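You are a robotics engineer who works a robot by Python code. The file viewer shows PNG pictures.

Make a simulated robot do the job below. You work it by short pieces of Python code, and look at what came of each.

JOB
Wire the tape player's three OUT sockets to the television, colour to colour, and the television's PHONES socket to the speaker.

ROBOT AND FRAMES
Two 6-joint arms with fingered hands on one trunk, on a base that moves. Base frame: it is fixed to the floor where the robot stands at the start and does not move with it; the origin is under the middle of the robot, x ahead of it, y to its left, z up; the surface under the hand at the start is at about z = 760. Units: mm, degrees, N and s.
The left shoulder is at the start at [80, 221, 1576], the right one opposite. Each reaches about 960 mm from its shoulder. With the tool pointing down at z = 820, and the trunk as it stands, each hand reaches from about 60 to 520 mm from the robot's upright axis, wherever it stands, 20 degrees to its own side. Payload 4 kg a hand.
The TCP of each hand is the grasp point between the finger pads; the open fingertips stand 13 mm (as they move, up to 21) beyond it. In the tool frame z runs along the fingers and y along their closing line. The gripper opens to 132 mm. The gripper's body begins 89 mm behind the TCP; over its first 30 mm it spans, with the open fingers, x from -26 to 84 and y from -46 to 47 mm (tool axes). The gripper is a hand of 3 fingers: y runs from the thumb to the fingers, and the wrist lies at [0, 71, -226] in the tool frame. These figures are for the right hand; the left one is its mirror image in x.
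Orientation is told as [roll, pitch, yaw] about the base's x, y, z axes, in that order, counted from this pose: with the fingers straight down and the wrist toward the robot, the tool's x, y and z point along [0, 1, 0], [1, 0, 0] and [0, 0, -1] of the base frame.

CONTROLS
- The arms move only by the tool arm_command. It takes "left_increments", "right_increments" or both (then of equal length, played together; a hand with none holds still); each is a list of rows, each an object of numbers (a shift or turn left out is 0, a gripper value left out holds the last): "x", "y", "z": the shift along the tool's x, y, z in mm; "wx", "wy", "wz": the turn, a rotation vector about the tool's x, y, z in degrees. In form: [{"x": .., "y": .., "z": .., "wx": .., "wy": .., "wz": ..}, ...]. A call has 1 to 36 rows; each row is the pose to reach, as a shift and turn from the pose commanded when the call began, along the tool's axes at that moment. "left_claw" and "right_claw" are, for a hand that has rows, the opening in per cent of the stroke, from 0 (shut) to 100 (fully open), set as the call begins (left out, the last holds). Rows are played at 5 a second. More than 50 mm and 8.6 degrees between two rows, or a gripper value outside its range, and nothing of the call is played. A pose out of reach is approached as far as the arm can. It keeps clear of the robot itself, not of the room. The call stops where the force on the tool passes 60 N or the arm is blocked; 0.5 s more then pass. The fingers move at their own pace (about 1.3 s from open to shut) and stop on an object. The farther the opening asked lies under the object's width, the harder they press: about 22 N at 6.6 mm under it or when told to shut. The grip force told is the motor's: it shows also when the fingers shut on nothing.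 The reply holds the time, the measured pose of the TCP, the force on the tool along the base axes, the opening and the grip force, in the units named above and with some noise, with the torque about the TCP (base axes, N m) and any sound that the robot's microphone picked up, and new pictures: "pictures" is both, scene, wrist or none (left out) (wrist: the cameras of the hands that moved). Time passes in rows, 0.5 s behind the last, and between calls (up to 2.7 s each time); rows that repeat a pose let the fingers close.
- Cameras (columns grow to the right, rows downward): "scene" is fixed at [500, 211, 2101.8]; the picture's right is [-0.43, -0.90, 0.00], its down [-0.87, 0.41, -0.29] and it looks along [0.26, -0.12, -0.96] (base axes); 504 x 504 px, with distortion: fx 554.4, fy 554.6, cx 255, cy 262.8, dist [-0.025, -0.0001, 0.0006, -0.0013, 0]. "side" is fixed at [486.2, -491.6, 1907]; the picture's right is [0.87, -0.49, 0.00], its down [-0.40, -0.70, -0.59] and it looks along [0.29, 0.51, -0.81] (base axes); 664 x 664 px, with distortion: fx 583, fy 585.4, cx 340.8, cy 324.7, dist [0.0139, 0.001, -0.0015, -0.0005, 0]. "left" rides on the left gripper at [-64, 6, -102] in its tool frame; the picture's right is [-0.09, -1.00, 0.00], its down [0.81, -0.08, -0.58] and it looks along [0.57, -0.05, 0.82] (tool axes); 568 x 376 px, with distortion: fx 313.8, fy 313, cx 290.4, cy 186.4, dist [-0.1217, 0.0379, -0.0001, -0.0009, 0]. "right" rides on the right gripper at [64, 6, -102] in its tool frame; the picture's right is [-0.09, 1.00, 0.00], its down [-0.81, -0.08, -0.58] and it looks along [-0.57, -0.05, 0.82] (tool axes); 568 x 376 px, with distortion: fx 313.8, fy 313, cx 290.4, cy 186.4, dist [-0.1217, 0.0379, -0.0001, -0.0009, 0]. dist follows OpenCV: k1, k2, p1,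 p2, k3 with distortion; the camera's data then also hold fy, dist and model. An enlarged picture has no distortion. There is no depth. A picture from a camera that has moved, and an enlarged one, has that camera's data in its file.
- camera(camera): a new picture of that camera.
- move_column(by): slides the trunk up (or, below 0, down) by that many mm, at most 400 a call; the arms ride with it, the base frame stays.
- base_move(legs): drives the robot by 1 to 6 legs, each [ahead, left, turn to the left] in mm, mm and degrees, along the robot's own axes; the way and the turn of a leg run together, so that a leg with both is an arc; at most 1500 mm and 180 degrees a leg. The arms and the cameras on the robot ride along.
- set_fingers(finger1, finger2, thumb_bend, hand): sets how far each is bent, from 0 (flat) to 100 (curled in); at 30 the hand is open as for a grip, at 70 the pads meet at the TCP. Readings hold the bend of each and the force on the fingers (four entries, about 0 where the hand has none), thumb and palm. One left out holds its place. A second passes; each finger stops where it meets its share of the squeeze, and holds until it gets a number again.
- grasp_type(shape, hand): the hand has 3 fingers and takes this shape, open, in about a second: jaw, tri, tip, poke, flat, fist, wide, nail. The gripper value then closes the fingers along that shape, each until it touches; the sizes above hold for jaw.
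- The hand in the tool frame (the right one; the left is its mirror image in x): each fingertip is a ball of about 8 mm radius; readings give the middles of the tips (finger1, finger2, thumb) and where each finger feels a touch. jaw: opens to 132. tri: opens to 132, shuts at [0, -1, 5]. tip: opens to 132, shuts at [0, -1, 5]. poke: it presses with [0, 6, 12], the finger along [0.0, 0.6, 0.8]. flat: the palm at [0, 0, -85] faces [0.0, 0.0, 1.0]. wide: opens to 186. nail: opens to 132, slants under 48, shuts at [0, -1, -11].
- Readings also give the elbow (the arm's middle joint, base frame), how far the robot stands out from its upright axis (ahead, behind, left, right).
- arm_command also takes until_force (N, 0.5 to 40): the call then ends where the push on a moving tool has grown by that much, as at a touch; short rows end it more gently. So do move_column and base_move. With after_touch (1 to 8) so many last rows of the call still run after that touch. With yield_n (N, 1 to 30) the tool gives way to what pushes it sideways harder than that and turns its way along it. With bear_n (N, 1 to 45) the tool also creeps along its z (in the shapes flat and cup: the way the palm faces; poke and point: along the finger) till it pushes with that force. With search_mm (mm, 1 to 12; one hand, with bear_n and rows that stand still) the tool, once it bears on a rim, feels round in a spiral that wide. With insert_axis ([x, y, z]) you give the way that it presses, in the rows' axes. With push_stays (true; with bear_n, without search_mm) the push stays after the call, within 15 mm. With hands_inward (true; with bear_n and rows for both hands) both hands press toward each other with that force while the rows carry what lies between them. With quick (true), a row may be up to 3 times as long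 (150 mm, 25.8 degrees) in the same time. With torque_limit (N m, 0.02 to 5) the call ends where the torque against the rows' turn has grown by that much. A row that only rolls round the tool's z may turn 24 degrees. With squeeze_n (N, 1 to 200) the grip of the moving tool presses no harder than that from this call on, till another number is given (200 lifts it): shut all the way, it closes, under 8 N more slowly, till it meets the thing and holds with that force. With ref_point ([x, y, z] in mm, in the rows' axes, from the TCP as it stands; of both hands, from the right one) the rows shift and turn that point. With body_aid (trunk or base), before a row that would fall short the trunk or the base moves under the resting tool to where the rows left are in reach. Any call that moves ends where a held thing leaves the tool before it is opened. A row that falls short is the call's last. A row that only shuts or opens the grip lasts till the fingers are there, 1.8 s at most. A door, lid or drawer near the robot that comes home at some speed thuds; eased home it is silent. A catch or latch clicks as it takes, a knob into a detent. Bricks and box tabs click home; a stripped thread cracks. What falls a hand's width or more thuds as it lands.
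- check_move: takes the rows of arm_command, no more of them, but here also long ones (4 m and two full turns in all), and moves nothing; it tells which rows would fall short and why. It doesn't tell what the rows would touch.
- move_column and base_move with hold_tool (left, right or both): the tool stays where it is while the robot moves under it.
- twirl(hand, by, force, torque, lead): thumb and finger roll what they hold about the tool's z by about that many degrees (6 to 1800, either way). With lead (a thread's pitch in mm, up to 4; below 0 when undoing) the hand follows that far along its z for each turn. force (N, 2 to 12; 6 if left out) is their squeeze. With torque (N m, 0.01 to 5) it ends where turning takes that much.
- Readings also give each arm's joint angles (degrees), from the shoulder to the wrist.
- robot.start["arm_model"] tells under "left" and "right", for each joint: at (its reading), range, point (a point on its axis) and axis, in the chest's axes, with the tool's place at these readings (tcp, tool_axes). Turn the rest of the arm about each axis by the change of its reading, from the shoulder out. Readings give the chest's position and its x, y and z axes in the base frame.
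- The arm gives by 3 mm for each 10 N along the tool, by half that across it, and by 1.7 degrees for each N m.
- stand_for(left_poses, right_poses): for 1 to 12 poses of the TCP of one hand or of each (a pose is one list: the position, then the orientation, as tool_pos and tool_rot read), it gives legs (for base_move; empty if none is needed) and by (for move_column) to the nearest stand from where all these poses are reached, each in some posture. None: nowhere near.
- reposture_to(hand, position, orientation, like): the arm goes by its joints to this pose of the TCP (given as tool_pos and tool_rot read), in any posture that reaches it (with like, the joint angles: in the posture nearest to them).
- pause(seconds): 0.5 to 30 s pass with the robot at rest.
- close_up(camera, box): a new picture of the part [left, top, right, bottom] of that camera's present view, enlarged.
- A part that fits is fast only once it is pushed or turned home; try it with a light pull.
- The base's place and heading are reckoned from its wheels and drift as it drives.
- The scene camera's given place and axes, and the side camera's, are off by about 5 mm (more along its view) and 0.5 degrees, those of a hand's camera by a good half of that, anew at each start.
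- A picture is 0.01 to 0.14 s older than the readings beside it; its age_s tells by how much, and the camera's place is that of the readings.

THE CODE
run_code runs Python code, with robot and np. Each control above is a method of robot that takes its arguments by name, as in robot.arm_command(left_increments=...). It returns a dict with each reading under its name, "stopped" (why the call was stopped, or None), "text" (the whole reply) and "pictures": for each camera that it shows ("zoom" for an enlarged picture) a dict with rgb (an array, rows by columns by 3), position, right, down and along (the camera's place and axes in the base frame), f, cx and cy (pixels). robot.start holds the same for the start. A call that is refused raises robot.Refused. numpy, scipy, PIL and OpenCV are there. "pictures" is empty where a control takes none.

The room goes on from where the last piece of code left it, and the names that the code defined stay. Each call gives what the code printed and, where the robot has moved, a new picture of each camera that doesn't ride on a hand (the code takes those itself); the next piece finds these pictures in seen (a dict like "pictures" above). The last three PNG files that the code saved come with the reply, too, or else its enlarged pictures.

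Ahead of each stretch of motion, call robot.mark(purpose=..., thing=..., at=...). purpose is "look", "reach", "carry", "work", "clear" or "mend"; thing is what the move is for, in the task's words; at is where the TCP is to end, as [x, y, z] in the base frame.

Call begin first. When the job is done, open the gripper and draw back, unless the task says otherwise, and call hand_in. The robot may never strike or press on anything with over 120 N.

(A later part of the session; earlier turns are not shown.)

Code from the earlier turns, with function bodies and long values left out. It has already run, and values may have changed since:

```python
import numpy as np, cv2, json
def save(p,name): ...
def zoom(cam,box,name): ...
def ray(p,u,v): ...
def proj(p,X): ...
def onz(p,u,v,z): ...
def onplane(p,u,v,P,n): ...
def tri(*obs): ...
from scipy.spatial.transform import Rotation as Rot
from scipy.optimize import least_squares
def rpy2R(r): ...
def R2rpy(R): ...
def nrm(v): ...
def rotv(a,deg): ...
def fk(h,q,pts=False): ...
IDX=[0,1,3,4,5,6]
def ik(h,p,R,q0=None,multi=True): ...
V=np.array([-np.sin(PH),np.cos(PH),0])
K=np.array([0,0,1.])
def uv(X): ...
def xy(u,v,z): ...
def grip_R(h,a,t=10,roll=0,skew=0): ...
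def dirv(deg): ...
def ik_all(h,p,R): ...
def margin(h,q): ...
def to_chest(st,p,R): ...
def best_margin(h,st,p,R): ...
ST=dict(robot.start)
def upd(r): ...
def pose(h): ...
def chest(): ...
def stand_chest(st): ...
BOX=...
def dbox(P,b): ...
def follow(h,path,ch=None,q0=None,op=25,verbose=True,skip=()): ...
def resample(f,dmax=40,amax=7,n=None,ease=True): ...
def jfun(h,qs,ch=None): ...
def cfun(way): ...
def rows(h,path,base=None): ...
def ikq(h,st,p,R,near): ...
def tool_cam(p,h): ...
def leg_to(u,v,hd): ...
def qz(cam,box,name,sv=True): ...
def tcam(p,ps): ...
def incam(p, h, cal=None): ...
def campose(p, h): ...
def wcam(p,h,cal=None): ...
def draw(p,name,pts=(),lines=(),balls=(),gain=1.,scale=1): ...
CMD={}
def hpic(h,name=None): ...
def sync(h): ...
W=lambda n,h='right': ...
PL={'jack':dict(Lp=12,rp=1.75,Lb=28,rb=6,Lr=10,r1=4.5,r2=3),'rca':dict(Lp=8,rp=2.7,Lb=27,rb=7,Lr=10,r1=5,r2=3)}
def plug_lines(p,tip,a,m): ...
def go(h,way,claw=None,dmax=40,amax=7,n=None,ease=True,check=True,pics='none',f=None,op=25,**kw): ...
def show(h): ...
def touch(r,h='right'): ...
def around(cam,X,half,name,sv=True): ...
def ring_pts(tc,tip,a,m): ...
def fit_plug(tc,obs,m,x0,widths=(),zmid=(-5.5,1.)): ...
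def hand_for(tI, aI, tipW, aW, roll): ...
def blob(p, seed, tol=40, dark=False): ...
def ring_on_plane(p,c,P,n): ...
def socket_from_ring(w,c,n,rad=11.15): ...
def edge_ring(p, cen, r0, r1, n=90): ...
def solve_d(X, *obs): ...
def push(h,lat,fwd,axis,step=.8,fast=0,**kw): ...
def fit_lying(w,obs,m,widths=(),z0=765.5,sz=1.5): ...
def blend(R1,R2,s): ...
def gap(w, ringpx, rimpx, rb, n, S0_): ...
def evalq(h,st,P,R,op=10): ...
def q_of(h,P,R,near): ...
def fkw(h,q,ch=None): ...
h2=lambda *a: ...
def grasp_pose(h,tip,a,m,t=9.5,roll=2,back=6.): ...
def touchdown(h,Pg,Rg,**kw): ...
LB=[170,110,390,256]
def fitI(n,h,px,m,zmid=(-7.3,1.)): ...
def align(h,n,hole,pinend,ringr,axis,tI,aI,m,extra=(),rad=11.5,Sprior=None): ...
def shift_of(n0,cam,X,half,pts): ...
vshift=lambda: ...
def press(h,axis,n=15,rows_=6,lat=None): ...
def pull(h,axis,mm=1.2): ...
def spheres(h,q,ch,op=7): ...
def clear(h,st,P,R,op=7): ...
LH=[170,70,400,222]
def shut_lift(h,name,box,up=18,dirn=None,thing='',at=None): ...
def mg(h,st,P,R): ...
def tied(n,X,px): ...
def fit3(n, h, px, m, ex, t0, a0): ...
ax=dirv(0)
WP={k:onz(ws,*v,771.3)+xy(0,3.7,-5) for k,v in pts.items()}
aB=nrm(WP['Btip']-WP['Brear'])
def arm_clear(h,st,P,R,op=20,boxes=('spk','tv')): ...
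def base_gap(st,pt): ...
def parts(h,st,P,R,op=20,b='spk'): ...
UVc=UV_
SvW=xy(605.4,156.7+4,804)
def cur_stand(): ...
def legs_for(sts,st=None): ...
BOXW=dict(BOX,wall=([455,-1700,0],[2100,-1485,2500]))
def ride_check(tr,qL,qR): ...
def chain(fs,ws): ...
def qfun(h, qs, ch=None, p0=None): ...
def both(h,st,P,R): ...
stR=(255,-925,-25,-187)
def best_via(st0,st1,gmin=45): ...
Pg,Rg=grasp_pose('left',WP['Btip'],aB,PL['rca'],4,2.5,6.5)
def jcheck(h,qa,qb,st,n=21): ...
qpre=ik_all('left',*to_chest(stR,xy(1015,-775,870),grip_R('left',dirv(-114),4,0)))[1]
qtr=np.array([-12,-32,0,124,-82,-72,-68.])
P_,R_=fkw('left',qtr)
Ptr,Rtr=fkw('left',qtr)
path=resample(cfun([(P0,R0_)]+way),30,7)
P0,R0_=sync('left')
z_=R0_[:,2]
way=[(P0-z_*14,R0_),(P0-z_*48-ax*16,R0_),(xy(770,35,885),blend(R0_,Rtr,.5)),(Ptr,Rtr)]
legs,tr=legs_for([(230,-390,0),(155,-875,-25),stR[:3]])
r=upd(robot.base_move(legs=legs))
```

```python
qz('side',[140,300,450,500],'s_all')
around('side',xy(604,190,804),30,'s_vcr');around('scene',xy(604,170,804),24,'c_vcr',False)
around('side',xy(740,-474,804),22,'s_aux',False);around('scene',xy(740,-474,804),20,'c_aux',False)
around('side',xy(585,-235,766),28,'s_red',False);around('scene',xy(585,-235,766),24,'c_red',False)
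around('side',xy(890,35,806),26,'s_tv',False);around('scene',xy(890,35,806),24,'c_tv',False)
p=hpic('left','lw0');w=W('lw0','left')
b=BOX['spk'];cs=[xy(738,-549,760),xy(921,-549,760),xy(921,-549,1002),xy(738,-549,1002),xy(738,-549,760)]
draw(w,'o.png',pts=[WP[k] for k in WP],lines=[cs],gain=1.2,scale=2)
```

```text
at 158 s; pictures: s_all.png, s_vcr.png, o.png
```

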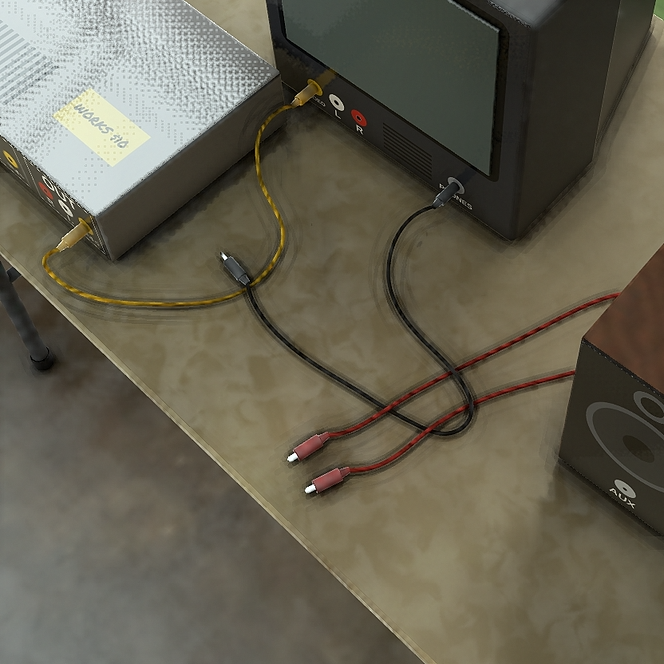

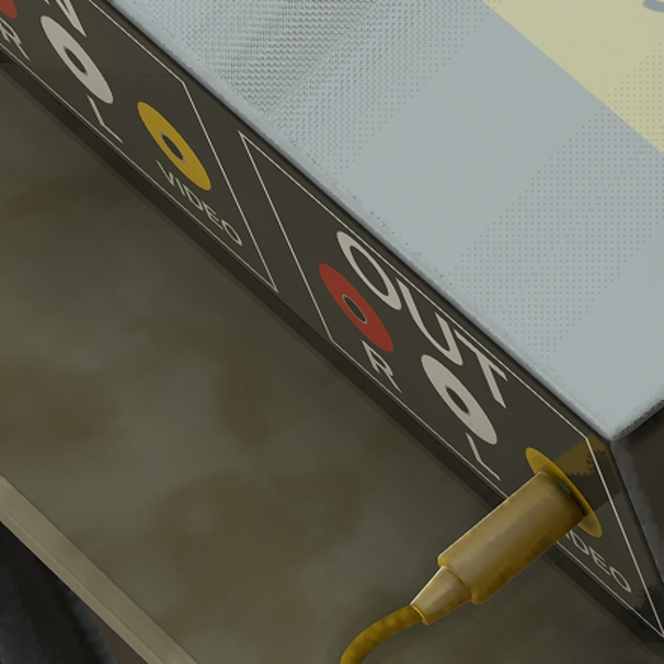

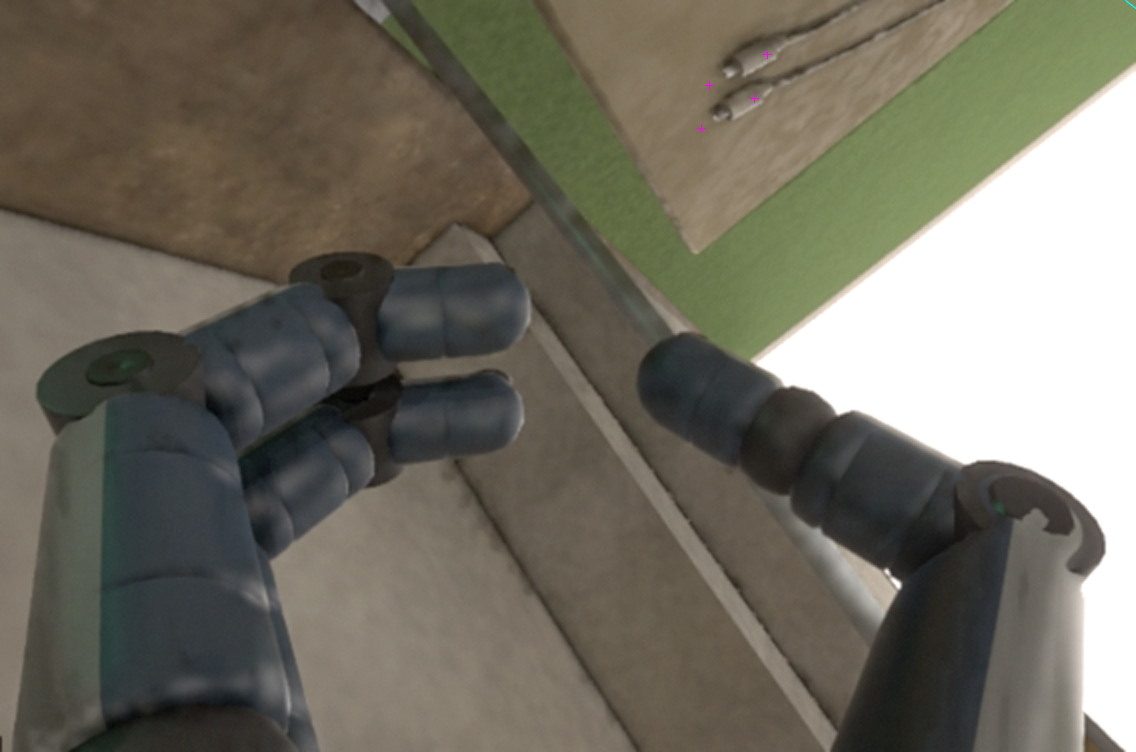

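```python
dB=uv(onz(w,*h2(724,74),766.3)-WP['Btip']);dA=uv(onz(w,*h2(714,119),766.3)-WP['Atip']);print(dB,dA)
D1=xy(*((dB+dA)/2)[:2],0)
def R2rpy(R):
    s=least_squares(lambda x:Rot.from_matrix(rpy2R(x)@R.T).as_rotvec(),Rot.from_matrix(R@rpy2R([0,0,0]).T).as_euler('xyz',degrees=True));assert s.cost<1e-8;return [float(a) for a in s.x]
Ppre=xy(1018,-760,870);Rpre=grip_R('left',dirv(-116),4,0)
qpre=ik_all('left',*to_chest(cur_stand(),Ppre,Rpre))[1];print(qpre.round(),R2rpy(Rpre))
jcheck('left',np.array(ST['left_joint angles']),qpre,cur_stand())
```

```text
[ 1.37 10.94  0.  ] [ 2.55 10.53  0.  ]
[  29.   27.    0.   74. -157.   68.  -31.] [4.000000000000005, 0.0, 174.0]
dev 189 sink 2 {'spk': 131, 'table': 111} [[748.0, -781.0, 919.0], [862.0, -860.0, 958.0], [947.0, -923.0, 966.0], [1008.0, -937.0, 932.0], [1037.0, -879.0, 885.0], [1018.0, -760.0, 870.0]]
at 158 s; pictures: none, as the robot has not moved
```

```python
try:
    r=upd(robot.reposture_to(hand='left',position=[float(a) for a in Ppre],orientation=R2rpy(Rpre),like=[float(a) for a in qpre]));show('left');touch(r,'left');print(cur_stand())
    p=hpic('left','lw1');w=W('lw1','left')
    draw(w,'o.png',pts=[WP[k]+D1 for k in WP],lines=[[c_+D1 for c_ in cs]],gain=1.2,scale=2)
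except robot.Refused as e: print('refused',e)
```

```text
left uv [1017.92 -760.09  871.1 ] rpy [3.9, 0.3, 174.0] F [ 0.13  0.06 -0.6 ] M [-0.02 -0.    0.  ] open 19.8 grip 0.1 q [29.0, 26.0, 0.0, 75.3, -156.5, 68.1, -30.9]
   tips [[-12.0, 18.4, -11.4], [11.8, 18.2, -11.0], [-0.4, -18.2, -11.8]] ff [0.1, 0.1, 0.0, 0.1, 0.0, 0.1] stopped 
   []
(np.float64(254.38748780279397), np.float64(-918.8170960802718), -25.3, -189.20000000000005)
at 162 s; pictures: scene, side, o.png
```

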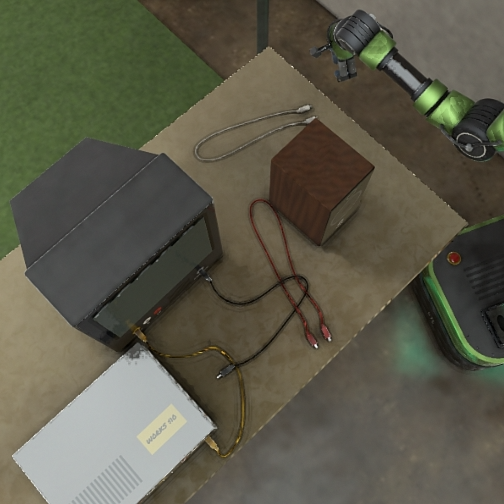

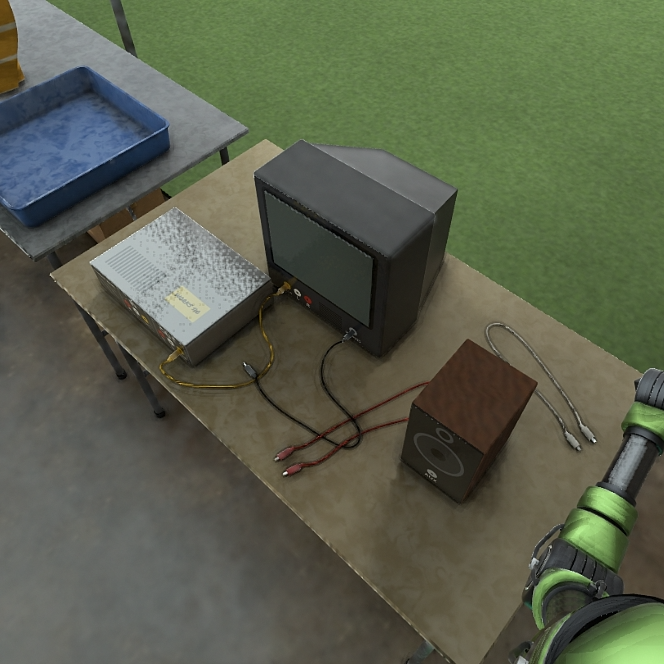

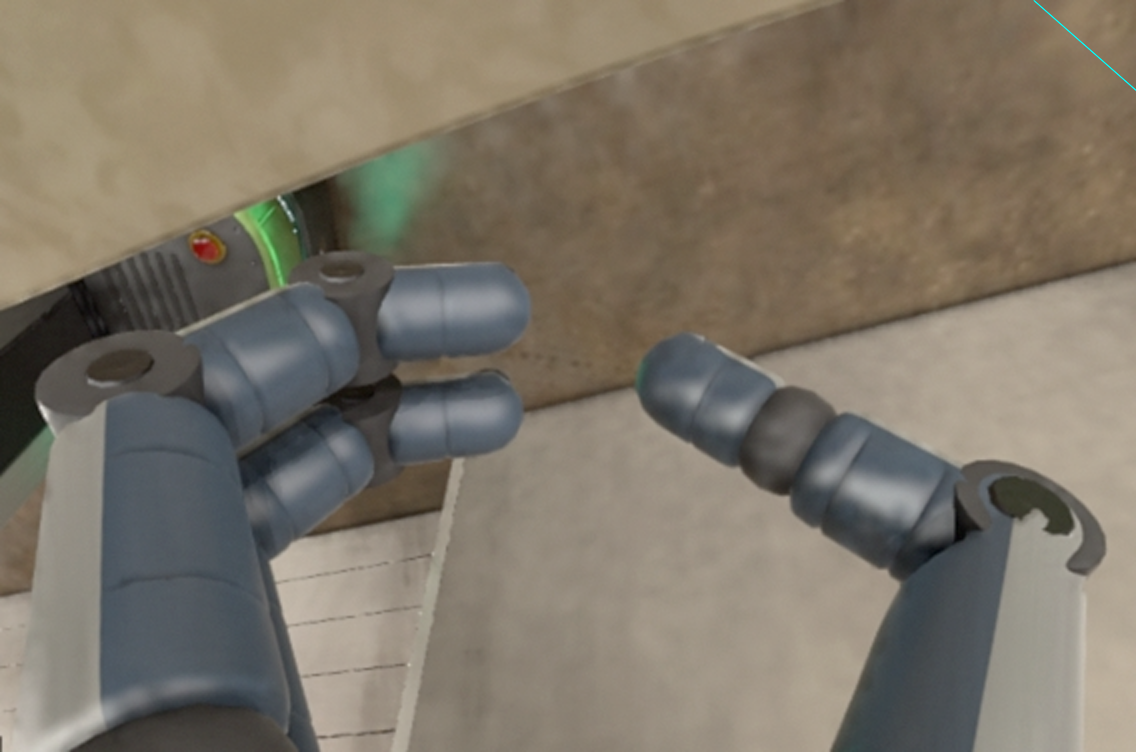

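```python
BOX0={k:([*v[0]],[*v[1]]) for k,v in BOX.items()}
def shift_boxes(d):
    for k,v in BOX0.items():
        BOX[k]=(list(np.array(v[0])+d),list(np.array(v[1])+d));BOXW[k]=BOX[k]
shift_boxes(np.array([2,10.7,0]))
Pg,Rg=grasp_pose('left',WP['Btip']+D1,aB,PL['rca'],4,2.5,6.5)
sync('left')
r=go('left',[(Pg+K*45-V*25,Rg),(Pg+K*28,Rg)],dmax=30,op=20)
p=qz('left',LH,'wb_h',False);draw(p,'o.png',gain=1.2,scale=2)
around('scene',xy(940,-580,990),40,'c_a');around('side',xy(940,-580,990),60,'s_a')
```

```text
left 7 rows; joint margin 8 at row 0 min|q6| 60 end [  41.   31.   53. -150.   60.  -48.] {'spk:wrist': (11, 6), 'table:tip': (29, 6), 'table:finger': (37, 6)}
left uv [1003.9  -641.01  787.2 ] rpy [4.3, -2.5, 175.5] F [-0.71 -0.49 -0.1 ] M [ 0.01 -0.    0.01] open 19.8 grip 0.0 q [40.9, 29.6, 0.0, 56.1, -149.9, 60.8, -47.8]
   tips [[-12.0, 18.4, -11.4], [11.8, 18.2, -11.0], [-0.4, -18.2, -11.8]] ff [0.0, 0.0, 0.0, 0.1, 0.1, 0.1] stopped 
   []
at 164 s; pictures: scene, side, o.png, c_a.png, s_a.png
```

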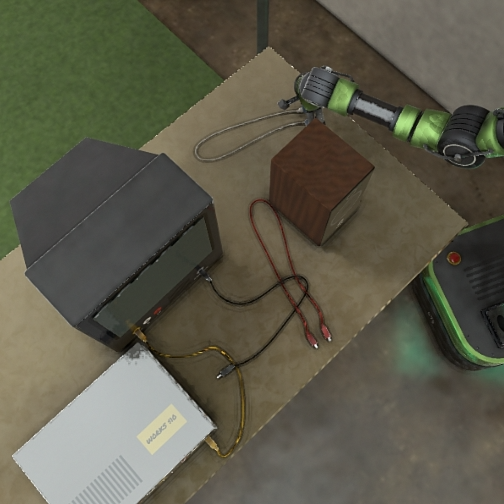

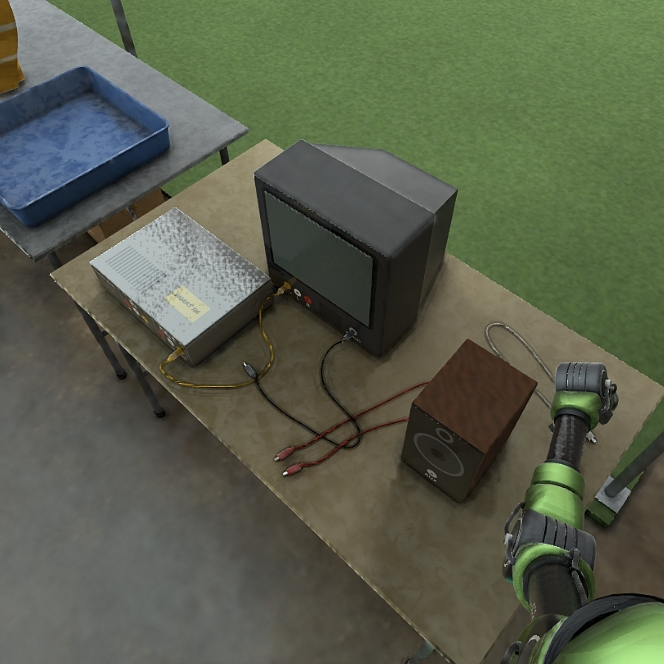

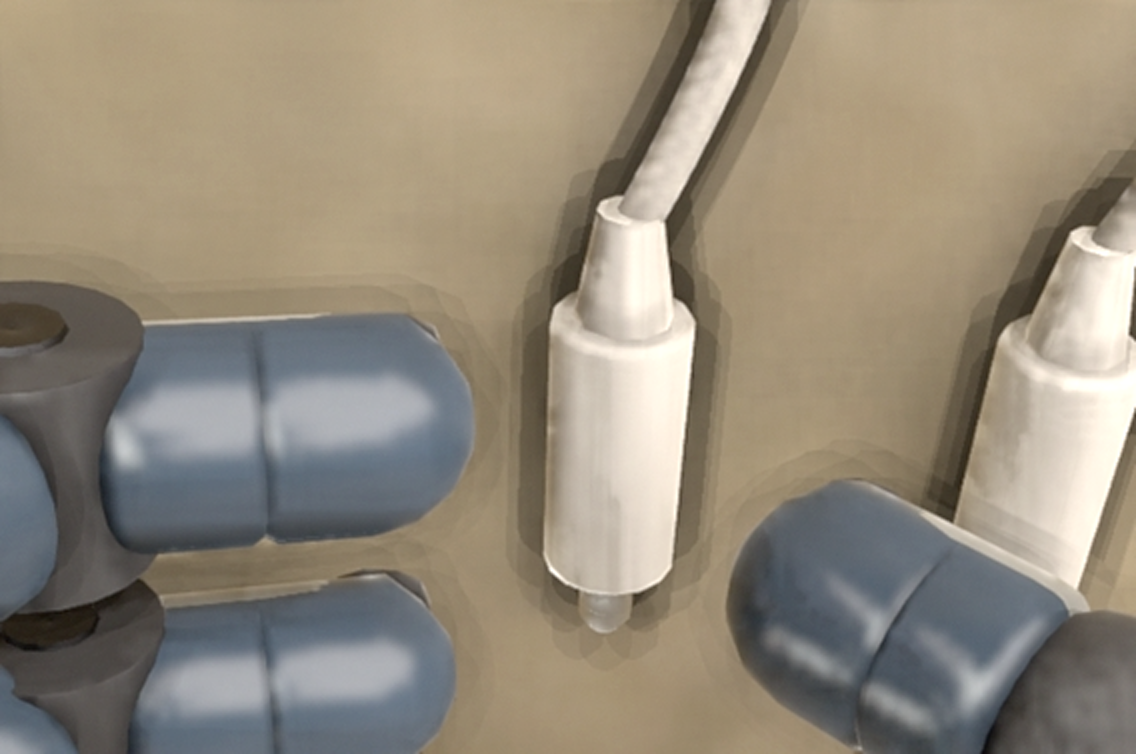

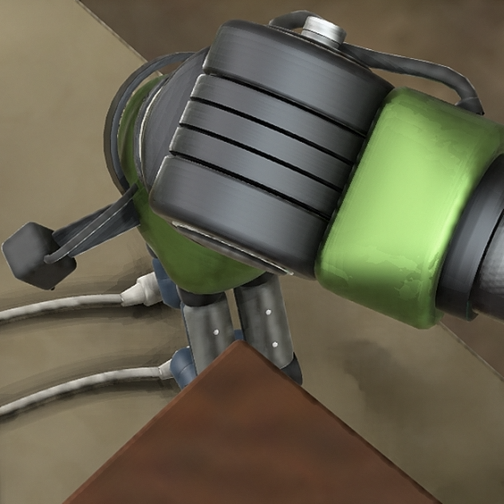

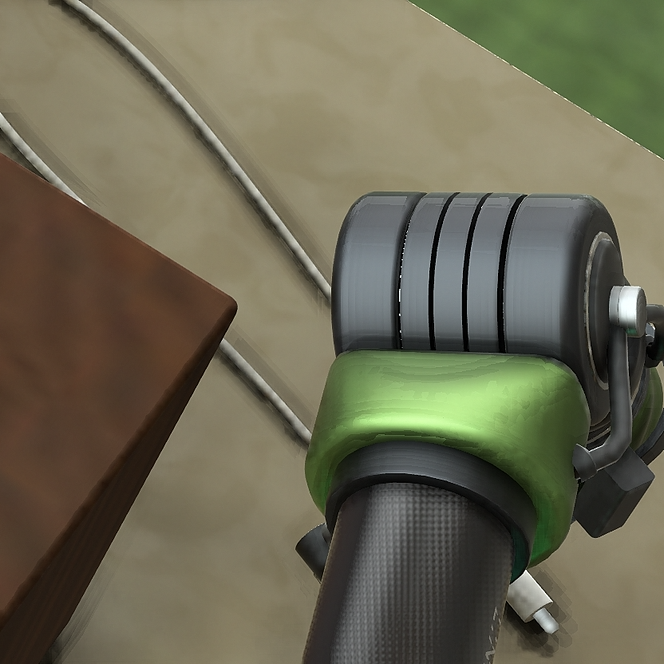

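```python
tB,aB2=fit_lying(W('wb_h','left'),[h2(604,633),h2(608,594),h2(625,340),h2(631,224)],PL['rca'],z0=766.3,sz=.7)
Pg,Rg=grasp_pose('left',tB,aB2,PL['rca'],6,2.5,6.3);print(uv(Pg),parts('left',cur_stand(),Pg,Rg))
touchdown('left',Pg,Rg)
p=qz('left',LB,'wb_d',False);draw(incam(p,'left'),'o.png',gain=1.1,scale=2)
```

```text
tip [ 995.88 -668.61  766.95] dir -111.7 res [ 0.3 -0.2 -0.1 -1.3 -0.3  0.2  0.2  0.9  0.9]
[1005.06 -642.79  759.  ] (array([ 41,  33,  45,  32, -54, 131]), 41, {'finger1': 68, 'flange4': 34, 'wrist5': 9, 'forearm6': 28})
left uv [1004.95 -643.1   760.2 ] rpy [5.9, -2.8, 178.3] F [0.73 1.12 0.9 ] M [-0.01  0.    0.  ] open 19.8 grip 0.0 q [40.8, 31.4, 0.0, 48.5, -148.5, 55.6, -47.7]
   tips [[-12.0, 18.4, -11.4], [11.8, 18.2, -11.0], [-0.4, -18.2, -11.8]] ff [0.0, 0.0, 0.0, 0.0, 1.0, 0.0] stopped stopped in row 10 (left hand): the force on the tool changed by as much as was asked; the commanded pose now lies on the row's line, as far along as t
   ['left_touch: [-, -, [-4.7, -17.0, -0.9]]']
left uv [1004.34 -644.79  759.8 ] rpy [5.9, -2.8, 178.3] F [0.04 0.41 3.5 ] M [ 0.02 -0.02  0.03] open 20.1 grip 0.1 q [40.8, 31.5, 0.0, 48.1, -148.4, 55.3, -47.9]
   tips [[-12.0, 18.4, -11.4], [11.8, 18.2, -11.0], [0.3, -17.4, -11.5]] ff [0.0, 0.0, 0.1, 0.0, 2.7, 0.1] stopped 
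   ['left_mean force: [-0.21, -0.12, 1.36]', 'left_touch: [-, -, [-5.3, -17.7, -1.7]]']
[1005.46 -642.57  758.49]
at 167 s; pictures: scene, side, o.png
```

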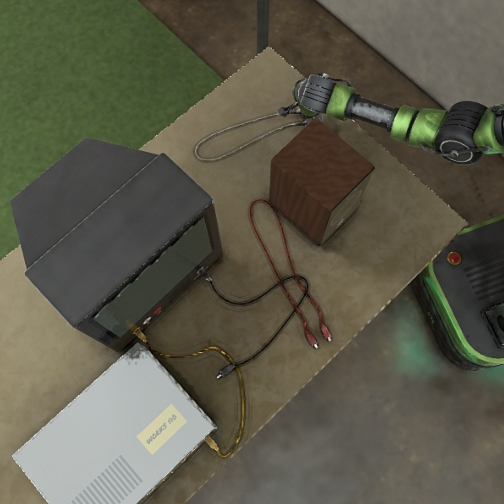

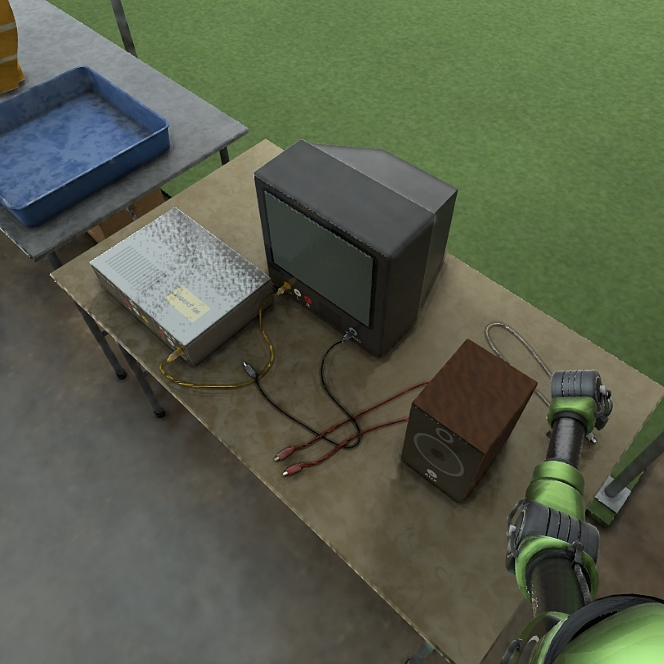

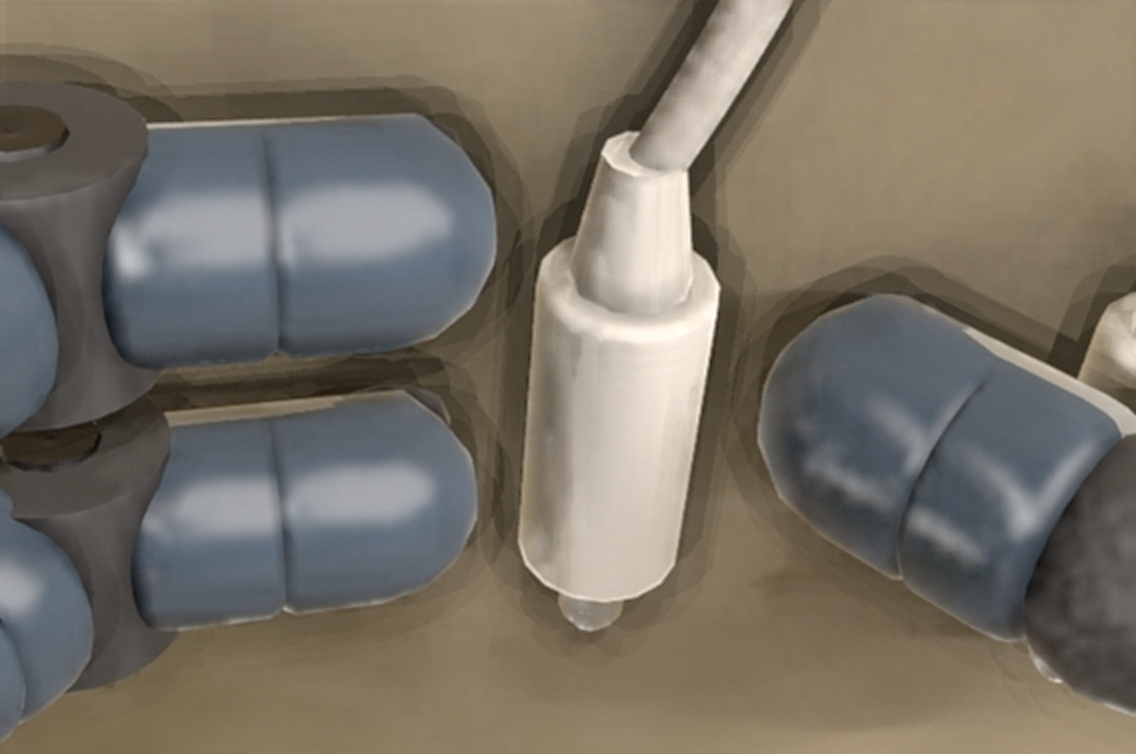

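```python
t_,a_=fitI('wb_d','left',[(590,631),(595,600),(630,316),(645,177)],'rca',zmid=(-7.5,1.))
Pv=hand_for(np.array([27.5,-1.7,-5]),nrm([1,-.08,.08]),SvW+UVc*10,UVc,-30)[0]
shut_lift('left','wb_g',LB,up=18,dirn=-V*4,thing='white plug to the tape player OUT L socket',at=Pv)
```

```text
tip [28.72  0.22 -5.64] nose-down 5.2 yaw 0.0 mid [ 0.    0.2  -8.24] res [ 0.2  0.8 -0.1 -0.9 -0.4 -0.8  0.2  0.8 -0.7]
   front finger 6.8 behind the face; rear finger 4.1 beyond the rim
left uv [1003.42 -643.82  758.2 ] rpy [5.9, -2.8, 178.3] F [-0.35 -0.09  3.2 ] M [-0.02  0.02 -0.01] open 7.7 grip 21.9 q [40.8, 31.5, 0.0, 47.8, -148.4, 55.1, -48.0]
   tips [[-12.3, 11.2, -10.8], [11.8, 11.1, -11.3], [0.3, -10.2, -13.7]] ff [10.3, 9.2, 0.1, 0.0, 18.4, 0.1] stopped 
   ['left_mean force: [-0.28, 0.15, 4.07]', 'left_touch: [[-9.0, 5.8, -8.7], [10.6, 5.5, -8.9], [0.3, -4.6, -12.0]]']
left uv [1005.34 -647.6   774.1 ] rpy [6.0, -3.0, 178.2] F [-0.5   0.08  0.4 ] M [-0.   -0.01 -0.01] open 7.4 grip 22.5 q [40.4, 30.1, 0.0, 53.1, -149.9, 58.2, -45.2]
   tips [[-12.3, 11.2, -10.8], [11.8, 11.1, -11.3], [-0.3, -10.9, -14.4]] ff [10.5, 8.7, 0.0, 0.0, 17.3, 0.0] stopped 
   ['left_touch: [[-8.9, 5.0, -9.2], [11.1, 6.5, -8.1], [0.3, -4.3, -11.9]]']
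at 171 s; pictures: scene, side, o.png
```

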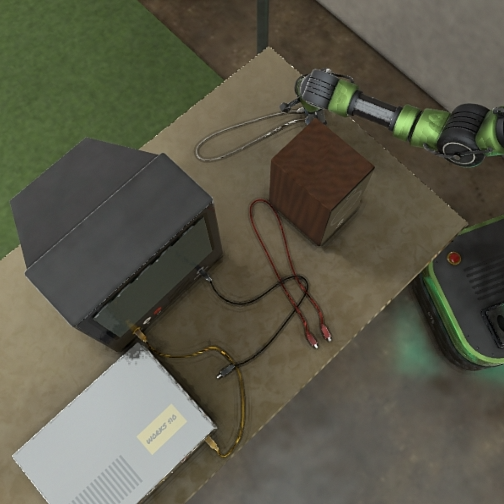

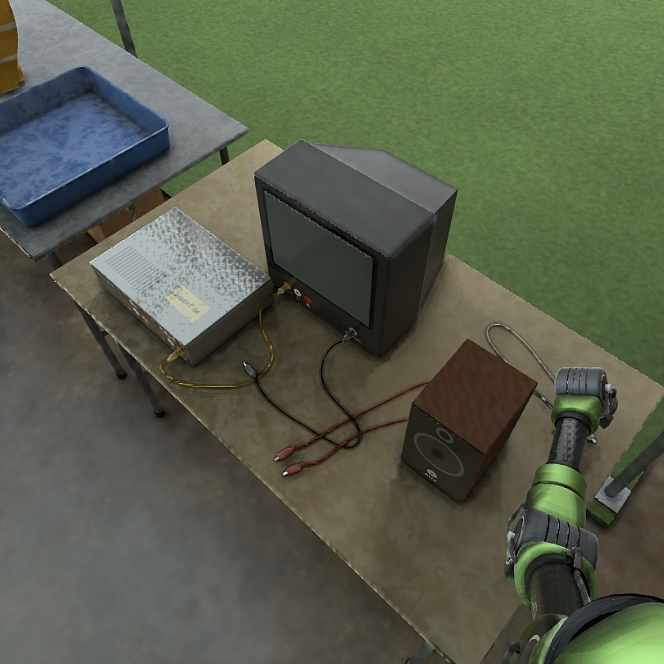

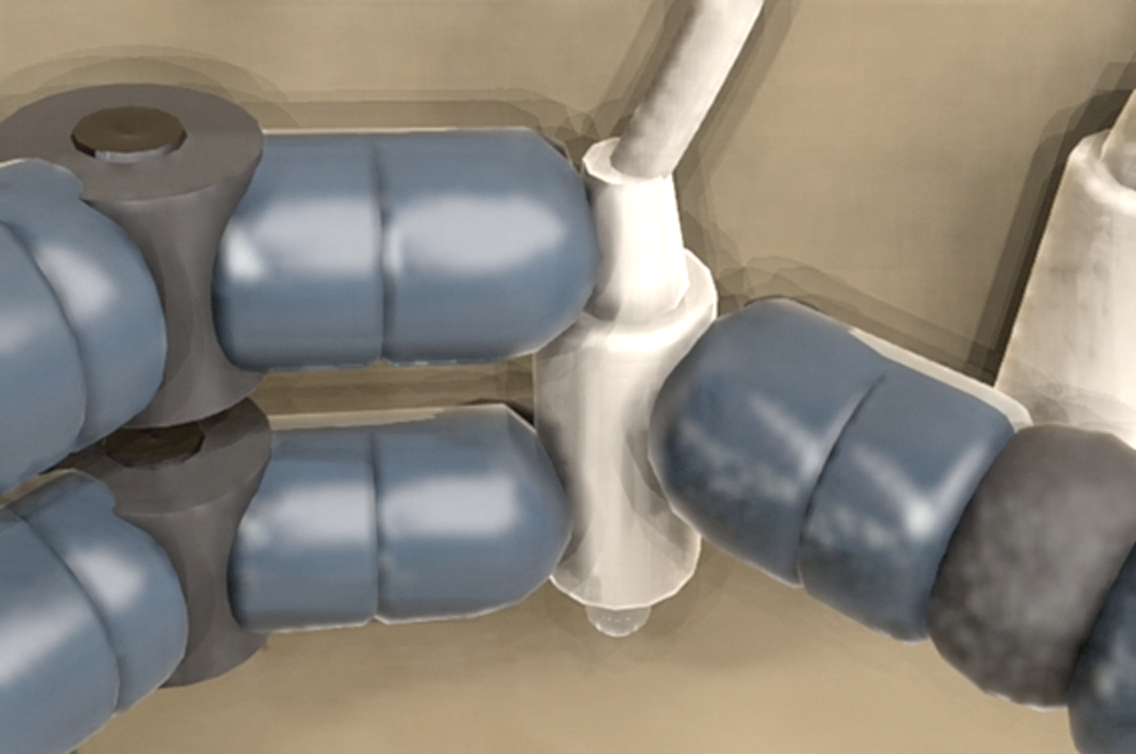

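```python
tI,aI=fitI('wb_g','left',[(618,637),(620,610),(630,322),(628,183)],'rca',zmid=(-8.2,.8))
stC=cur_stand()
for P in[(670,-660,940),(670,-660,980),(700,-660,980),(720,-660,1020)]:
    for th,t,roll in[(-25,4,-25),(-25,4,0),(-25,-15,0),(-50,4,0),(0,-10,0)]:
        print(P,th,t,roll,both('left',stC,xy(*P),grip_R('left',dirv(th),t,roll))[0])
```

```text
tip [28.76 -2.17 -6.23] nose-down 5.2 yaw -4.3 mid [ 0.    0.01 -8.87] res [ 0.4  1.3 -0.  -1.8 -1.3 -0.4  0.9  0.8 -0.8]
   front finger 7.7 behind the face; rear finger 4.9 beyond the rim
(670, -660, 940) -25 4 -25 ([52, -9, 133, -7, -111, -143], 4)
(670, -660, 940) -25 4 0 ([35, -22, 142, -30, -92, -132], 5)
(670, -660, 940) -25 -15 0 ([26, -11, 132, -44, -107, -141], 8)
(670, -660, 940) -50 4 0 ([43, -24, 144, -12, -81, -158], 3)
(670, -660, 940) 0 -10 0 ([30, -8, 131, -48, -118, -123], -3)
(670, -660, 980) -25 4 -25 ([52, -5, 138, -8, -119, -144], -4)
(670, -660, 980) -25 4 0 ([35, -18, 147, -30, -100, -136], 0)
(670, -660, 980) -25 -15 0 ([26, -8, 137, -46, -113, -147], 2)
(670, -660, 980) -50 4 0 ([43, -20, 149, -11, -90, -160], -2)
(670, -660, 980) 0 -10 0 ([30, -5, 135, -51, -123, -130], -8)
(700, -660, 980) -25 4 -25 ([50, -1, 133, -9, -119, -142], -4)
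(700, -660, 980) -25 4 0 ([34, -12, 143, -31, -101, -136], 4)
(700, -660, 980) -25 -15 0 ([26, -3, 132, -46, -113, -146], 2)
(700, -660, 980) -50 4 0 ([40, -15, 145, -13, -91, -159], 2)
(700, -660, 980) 0 -10 0 ([29, 0, 130, -51, -124, -130], -9)
(720, -660, 1020) -25 4 -25 ([48, 6, 133, -10, -126, -142], -11)
(720, -660, 1020) -25 4 0 ([33, -4, 144, -33, -109, -141], 3)
(720, -660, 1020) -25 -15 0 ([26, 4, 133, -49, -118, -152], -3)
(720, -660, 1020) -50 4 0 ([39, -7, 146, -14, -101, -160], 1)
(720, -660, 1020) 0 -10 0 ([29, 7, 130, -55, -128, -136], -13)
at 171 s; pictures: none, as the robot has not moved
```

```python
def Dof(H,L=650,a=250):
    H=max(H,1);s=np.sqrt(H*H+2*a*H)
    if s<=L: return L-s+a*np.arcsinh(s/a)
    c=np.sqrt(max(L*L-H*H,1));return 2*a*np.arcsinh(c/(2*a))
def trail(hs,A,L=650,corner=(736,-541)):
    A=np.array(A,float);C=np.array(corner,float);out=[]
    for hnd in hs:
        for it in range(400):
            g=hnd[:2];D=Dof(hnd[2]-762,L)
            wrap=A[0]>C[0] and g[0]<C[0]+1e3 and (A[1]+(g[1]-A[1])*(C[0]-A[0])/(g[0]-A[0]+1e-9)>C[1]) and g[0]<C[0]
            tgt=C if wrap else g;ln=np.linalg.norm(tgt-A)+(np.linalg.norm(g-C) if wrap else 0)
            if ln<=D+.5: break
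            dr=nrm(tgt-A);A=A+dr*min(3,ln-D)
            if wrap and np.linalg.norm(A-C)<3: A=C-[1,0]
            last=dr
        out.append(A.copy())
    return np.array(out)
def hand_track(tr,rel,z): return np.array([np.r_[(np.array([s[0],s[1],0])+rotv(K,s[2])@np.r_[rel,0])[:2],z] for s in tr])
print([round(Dof(H)) for H in(50,150,250,350,450,550,600)])
for z in(1000,1060,1120):
  for ub in(100,150,200):
    for rel in[(240,410)]:
        legs,tr=legs_for([(ub+20,-870,-22),(ub,-600,0),(ub,-320,0),(300,-265,0)]);hs=hand_track(tr,rel,z);hs=np.r_[hs,[[557,165,805]]]
        T_=trail(hs,(1052,-638));d=T_[-1]-T_[np.where(np.linalg.norm(T_-T_[-1],axis=1)>25)[0][-1]]
        print(z,ub,rel,'A rear',T_[-1].round(),'theta %.0f'%np.degrees(np.arctan2(-d[1],-d[0])),'leg',round(min(base_gap(s,(572,-679)) for s in tr)))
```

```text
[640, 599, 546, 485, 418, 323, 241]
1000 100 (240, 410) A rear [ 620. -387.] theta -59 leg 62
1000 150 (240, 410) A rear [ 646. -398.] theta -63 leg 53
1000 200 (240, 410) A rear [ 663. -394.] theta -69 leg 7
1060 100 (240, 410) A rear [ 595. -360.] theta -60 leg 62
1060 150 (240, 410) A rear [ 624. -366.] theta -67 leg 53
1060 200 (240, 410) A rear [ 644. -362.] theta -70 leg 7
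1120 100 (240, 410) A rear [ 568. -332.] theta -61 leg 62
1120 150 (240, 410) A rear [ 599. -331.] theta -69 leg 53
1120 200 (240, 410) A rear [ 623. -328.] theta -71 leg 7
at 171 s; pictures: none, as the robot has not moved
```

```python
qn=np.array(ST['left_joint angles'])
for up in(100,130):
    st=(*stC[:3],stC[3]+up)
    for P,th,t,roll in[((650,-655,1035),-25,4,-10),((650,-655,1035),-25,-12,5),((655,-655,1035),-15,-10,25),((655,-655,1035),-20,-20,30)]:
        qs=ik_all('left',*to_chest(st,xy(*P),grip_R('left',dirv(th),t,roll)))[0]
        print(up,th,t,roll,qs[IDX].round(),round(margin('left',qs)));jcheck('left',qn,qs,st)
```

```text
100 -25 4 -10 [  46.  -20.  141.  -18.  -97. -140.] 6
dev 259 sink 0 {'spk': 33, 'table': 120} [[1001.0, -651.0, 878.0], [1095.0, -626.0, 977.0], [1059.0, -538.0, 1084.0], [931.0, -473.0, 1096.0], [790.0, -518.0, 1043.0], [650.0, -655.0, 1035.0]]
100 -25 -12 5 [  24.  -18.  137.  -46. -102. -135.] 10
dev 234 sink 0 {'spk': 65, 'table': 120} [[1001.0, -651.0, 878.0], [1100.0, -662.0, 968.0], [1083.0, -614.0, 1079.0], [969.0, -557.0, 1110.0], [816.0, -566.0, 1065.0], [650.0, -655.0, 1035.0]]
100 -15 -10 25 [  10.  -20.  130.  -70. -106. -116.] 9
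dev 210 sink 0 {'spk': 67, 'table': 120} [[1001.0, -651.0, 878.0], [1096.0, -689.0, 950.0], [1087.0, -676.0, 1054.0], [985.0, -630.0, 1102.0], [832.0, -611.0, 1075.0], [655.0, -655.0, 1035.0]]
100 -20 -20 30 [   7.  -17.  124.  -77. -109. -121.] 6
dev 209 sink 0 {'spk': 67, 'table': 120} [[1001.0, -651.0, 878.0], [1099.0, -690.0, 947.0], [1093.0, -680.0, 1049.0], [992.0, -638.0, 1099.0], [835.0, -617.0, 1075.0], [655.0, -655.0, 1035.0]]
130 -25 4 -10 [  46.  -22.  138.  -18.  -91. -138.] 9
dev 234 sink 0 {'spk': 35, 'table': 150} [[1001.0, -651.0, 908.0], [1087.0, -632.0, 993.0], [1055.0, -550.0, 1088.0], [933.0, -485.0, 1096.0], [790.0, -523.0, 1045.0], [650.0, -655.0, 1035.0]]
130 -25 -12 5 [  24.  -20.  133.  -46.  -98. -131.] 14
dev 207 sink 0 {'spk': 68, 'table': 150} [[1001.0, -651.0, 908.0], [1093.0, -667.0, 985.0], [1078.0, -624.0, 1082.0], [970.0, -568.0, 1108.0], [819.0, -572.0, 1065.0], [650.0, -655.0, 1035.0]]
130 -15 -10 25 [  10.  -21.  126.  -68. -104. -111.] 11
dev 185 sink 0 {'spk': 75, 'table': 150} [[1001.0, -651.0, 908.0], [1090.0, -694.0, 969.0], [1082.0, -683.0, 1060.0], [985.0, -639.0, 1100.0], [834.0, -617.0, 1072.0], [655.0, -655.0, 1035.0]]
130 -20 -20 30 [   7.  -17.  119.  -75. -108. -116.] 7
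dev 184 sink 0 {'spk': 75, 'table': 150} [[1001.0, -651.0, 908.0], [1093.0, -694.0, 966.0], [1089.0, -686.0, 1055.0], [993.0, -645.0, 1097.0], [838.0, -622.0, 1072.0], [655.0, -655.0, 1035.0]]
at 171 s; pictures: none, as the robot has not moved
```

```python
Pc,Rc_=xy(655,-668,1035),grip_R('left',dirv(-22),-5,24)
st=(*stC[:3],stC[3]+130);qs=ik_all('left',*to_chest(st,Pc,Rc_))[0];print(qs[IDX].round(),round(margin('left',qs)));jcheck('left',qn,qs,st)
r=upd(robot.move_column(by=130));show('left');touch(r,'left')
qs=ik_all('left',*to_chest(cur_stand(),Pc,Rc_))[0]
try:
    r=upd(robot.reposture_to(hand='left',position=[float(a) for a in Pc],orientation=R2rpy(Rc_),like=[float(a) for a in qs]));show('left');touch(r,'left');print(cur_stand())
except robot.Refused as e: print('refused',e)
p=hpic('left');draw(p,'o.png',gain=1.1,scale=2)
```

```text
[   6.  -26.  130.  -65.  -97. -108.] 17
dev 173 sink 0 {'spk': 75, 'table': 150} [[1001.0, -651.0, 908.0], [1080.0, -709.0, 962.0], [1069.0, -712.0, 1046.0], [976.0, -675.0, 1087.0], [832.0, -648.0, 1066.0], [655.0, -668.0, 1035.0]]
left uv [1003.3 -649.1  903.5] rpy [6.0, -3.0, 178.2] F [-0.11  0.57  0.4 ] M [-0.01  0.01 -0.02] open 7.3 grip 21.7 q [40.4, 30.2, 0.0, 53.0, -149.9, 58.2, -45.2]
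   tips [[-12.3, 11.2, -10.8], [11.8, 11.1, -11.3], [-0.3, -10.9, -14.4]] ff [10.6, 8.7, 0.0, 0.1, 17.4, 0.0] stopped 
   ['left_touch: [[-7.9, 5.3, -7.8], [10.2, 5.2, -6.6], [-0.3, -6.2, -10.9]]']
refused it found no way there; nothing moved
at 174 s; pictures: scene, side, o.png
```

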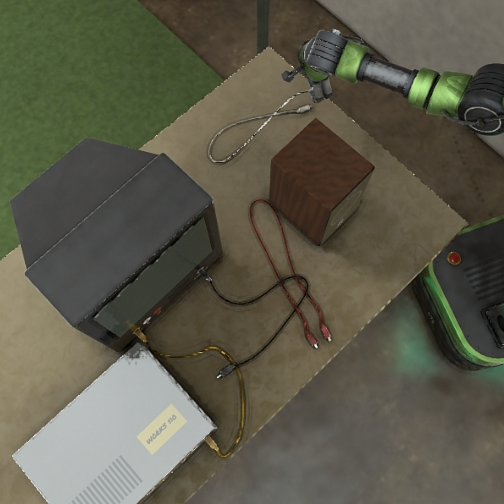

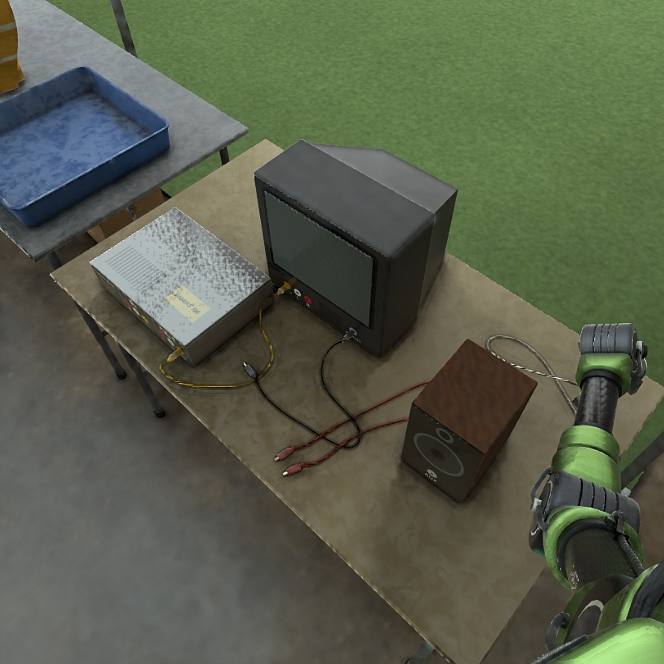

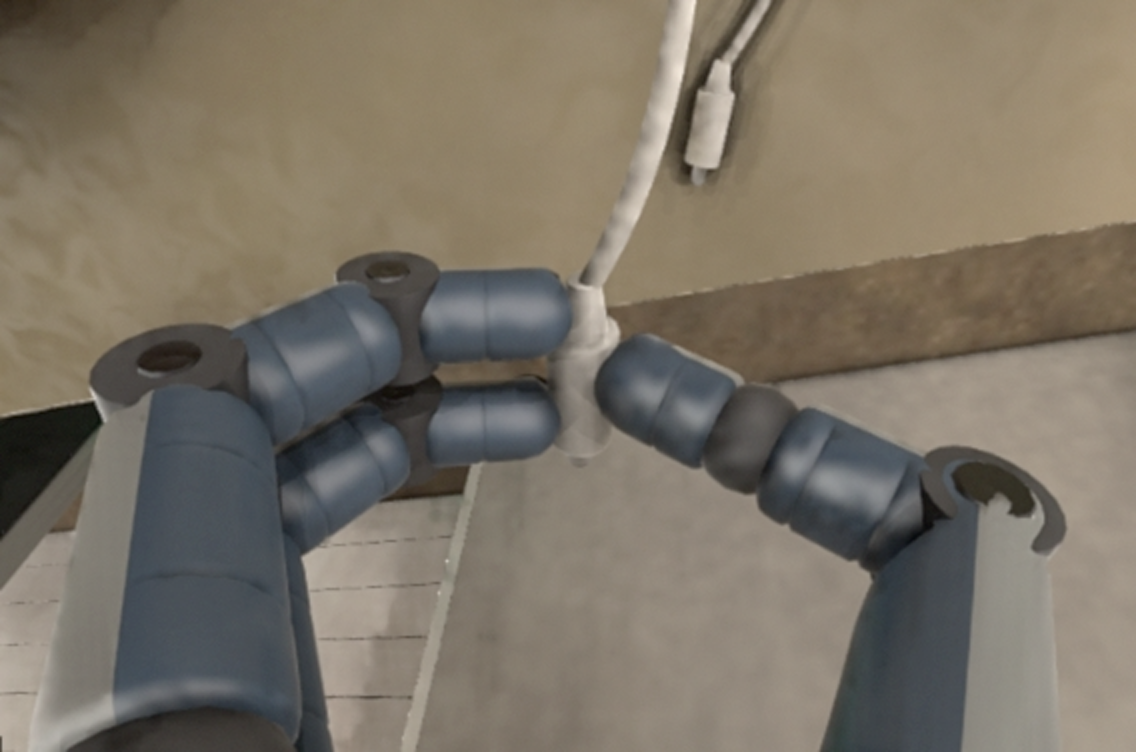

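```python
qn=np.array(ST['left_joint angles']);stC=cur_stand();ch=chest()
def tdev(qa,qb):
    P=np.array([fkw('left',qa+(qb-qa)*s,ch)[0] for s in np.linspace(0,1,21)]);return np.linalg.norm(P-(P[0]+np.outer(np.linspace(0,1,21),P[-1]-P[0])),axis=1).max()
for s in(1,.8,.7,.6):
    qb=qn+(qs-qn)*s;print(s,qb[IDX].round(),uv(fkw('left',qb,ch)[0]).round(),round(tdev(qn,qb)))
qb=qn+(qs-qn)*.7;Pm,Rm_=fkw('left',qb,ch)
try:
    r=upd(robot.reposture_to(hand='left',position=[float(a) for a in Pm],orientation=R2rpy(Rm_),like=[float(a) for a in qb]));show('left');touch(r,'left');print(cur_stand())
    sync('left');r=go('left',[],f=jfun('left',[qs]),dmax=42,amax=7.5,op=7)
except robot.Refused as e: print('refused',e)
```

```text
1 [   6.  -26.  130.  -65.  -97. -108.] [ 654. -666. 1034.] 233
0.8 [ 13. -15. 115. -82. -66. -95.] [ 831. -645. 1065.] 175
0.7 [ 17.  -9. 107. -91. -51. -89.] [ 908. -654. 1081.] 143
0.6 [ 20.  -4.  99. -99. -35. -83.] [ 975. -672. 1085.] 112
refused it found no way there; nothing moved
at 174 s; pictures: scene, side
```

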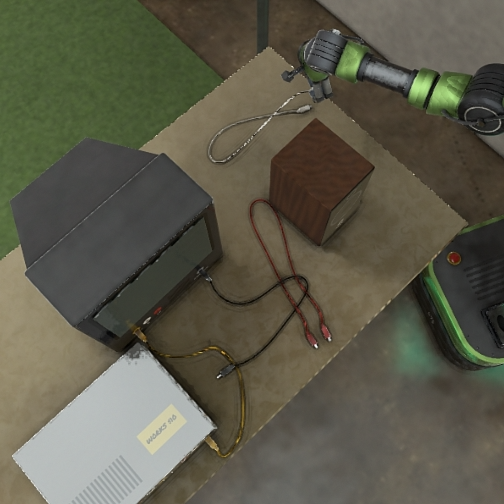

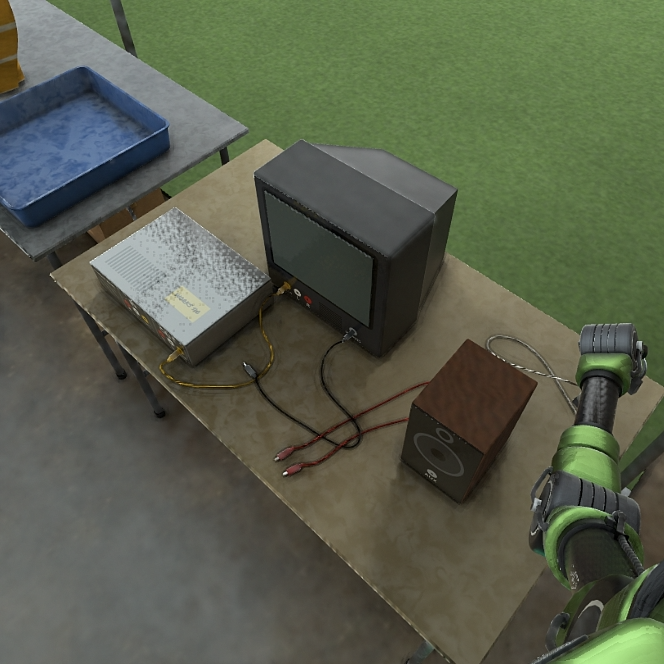

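```python
sync('left')
fJ=jfun('left',[qs]);path=resample(fJ,42,7.5);print(len(path))
Q=follow('left',path,op=7);print(Q[:,IDX].round().astype(int).tolist())
r=robot.check_move(left_increments=rows('left',path,CMD['left']));print(r['text'][:1500])
```

```text
22
  left 22 rows; joint margin 16 at row 0 min|q6| 2 end [   7.  -26.  130.  -65.  -97. -108.] {}
[[39, 30, 53, -148, 54, -47], [38, 28, 56, -144, 48, -49], [37, 25, 59, -141, 42, -52], [35, 23, 63, -137, 35, -55], [34, 20, 67, -133, 28, -57], [32, 17, 70, -129, 21, -60], [31, 15, 74, -125, 14, -63], [29, 12, 78, -121, 6, -67], [27, 9, 82, -119, -2, -67], [25, 6, 86, -113, -10, -72], [24, 3, 91, -108, -18, -76], [22, -1, 95, -103, -27, -79], [20, -4, 99, -99, -36, -83], [18, -7, 104, -94, -44, -86], [16, -10, 108, -89, -53, -90], [14, -13, 112, -85, -61, -93], [13, -16, 116, -81, -69, -96], [11, -19, 120, -77, -76, -99], [10, -21, 123, -73, -83, -102], [8, -24, 127, -69, -90, -105], [7, -25, 129, -66, -95, -107], [7, -26, 130, -65, -97, -108]]
every row is in reach
left fingertips at the last pose, as now bent (base frame): [[830.0, -419.0, 1043.0], [854.0, -419.0, 1041.0], [842.0, -400.0, 1053.0]]
at 174 s; pictures: scene, side
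```

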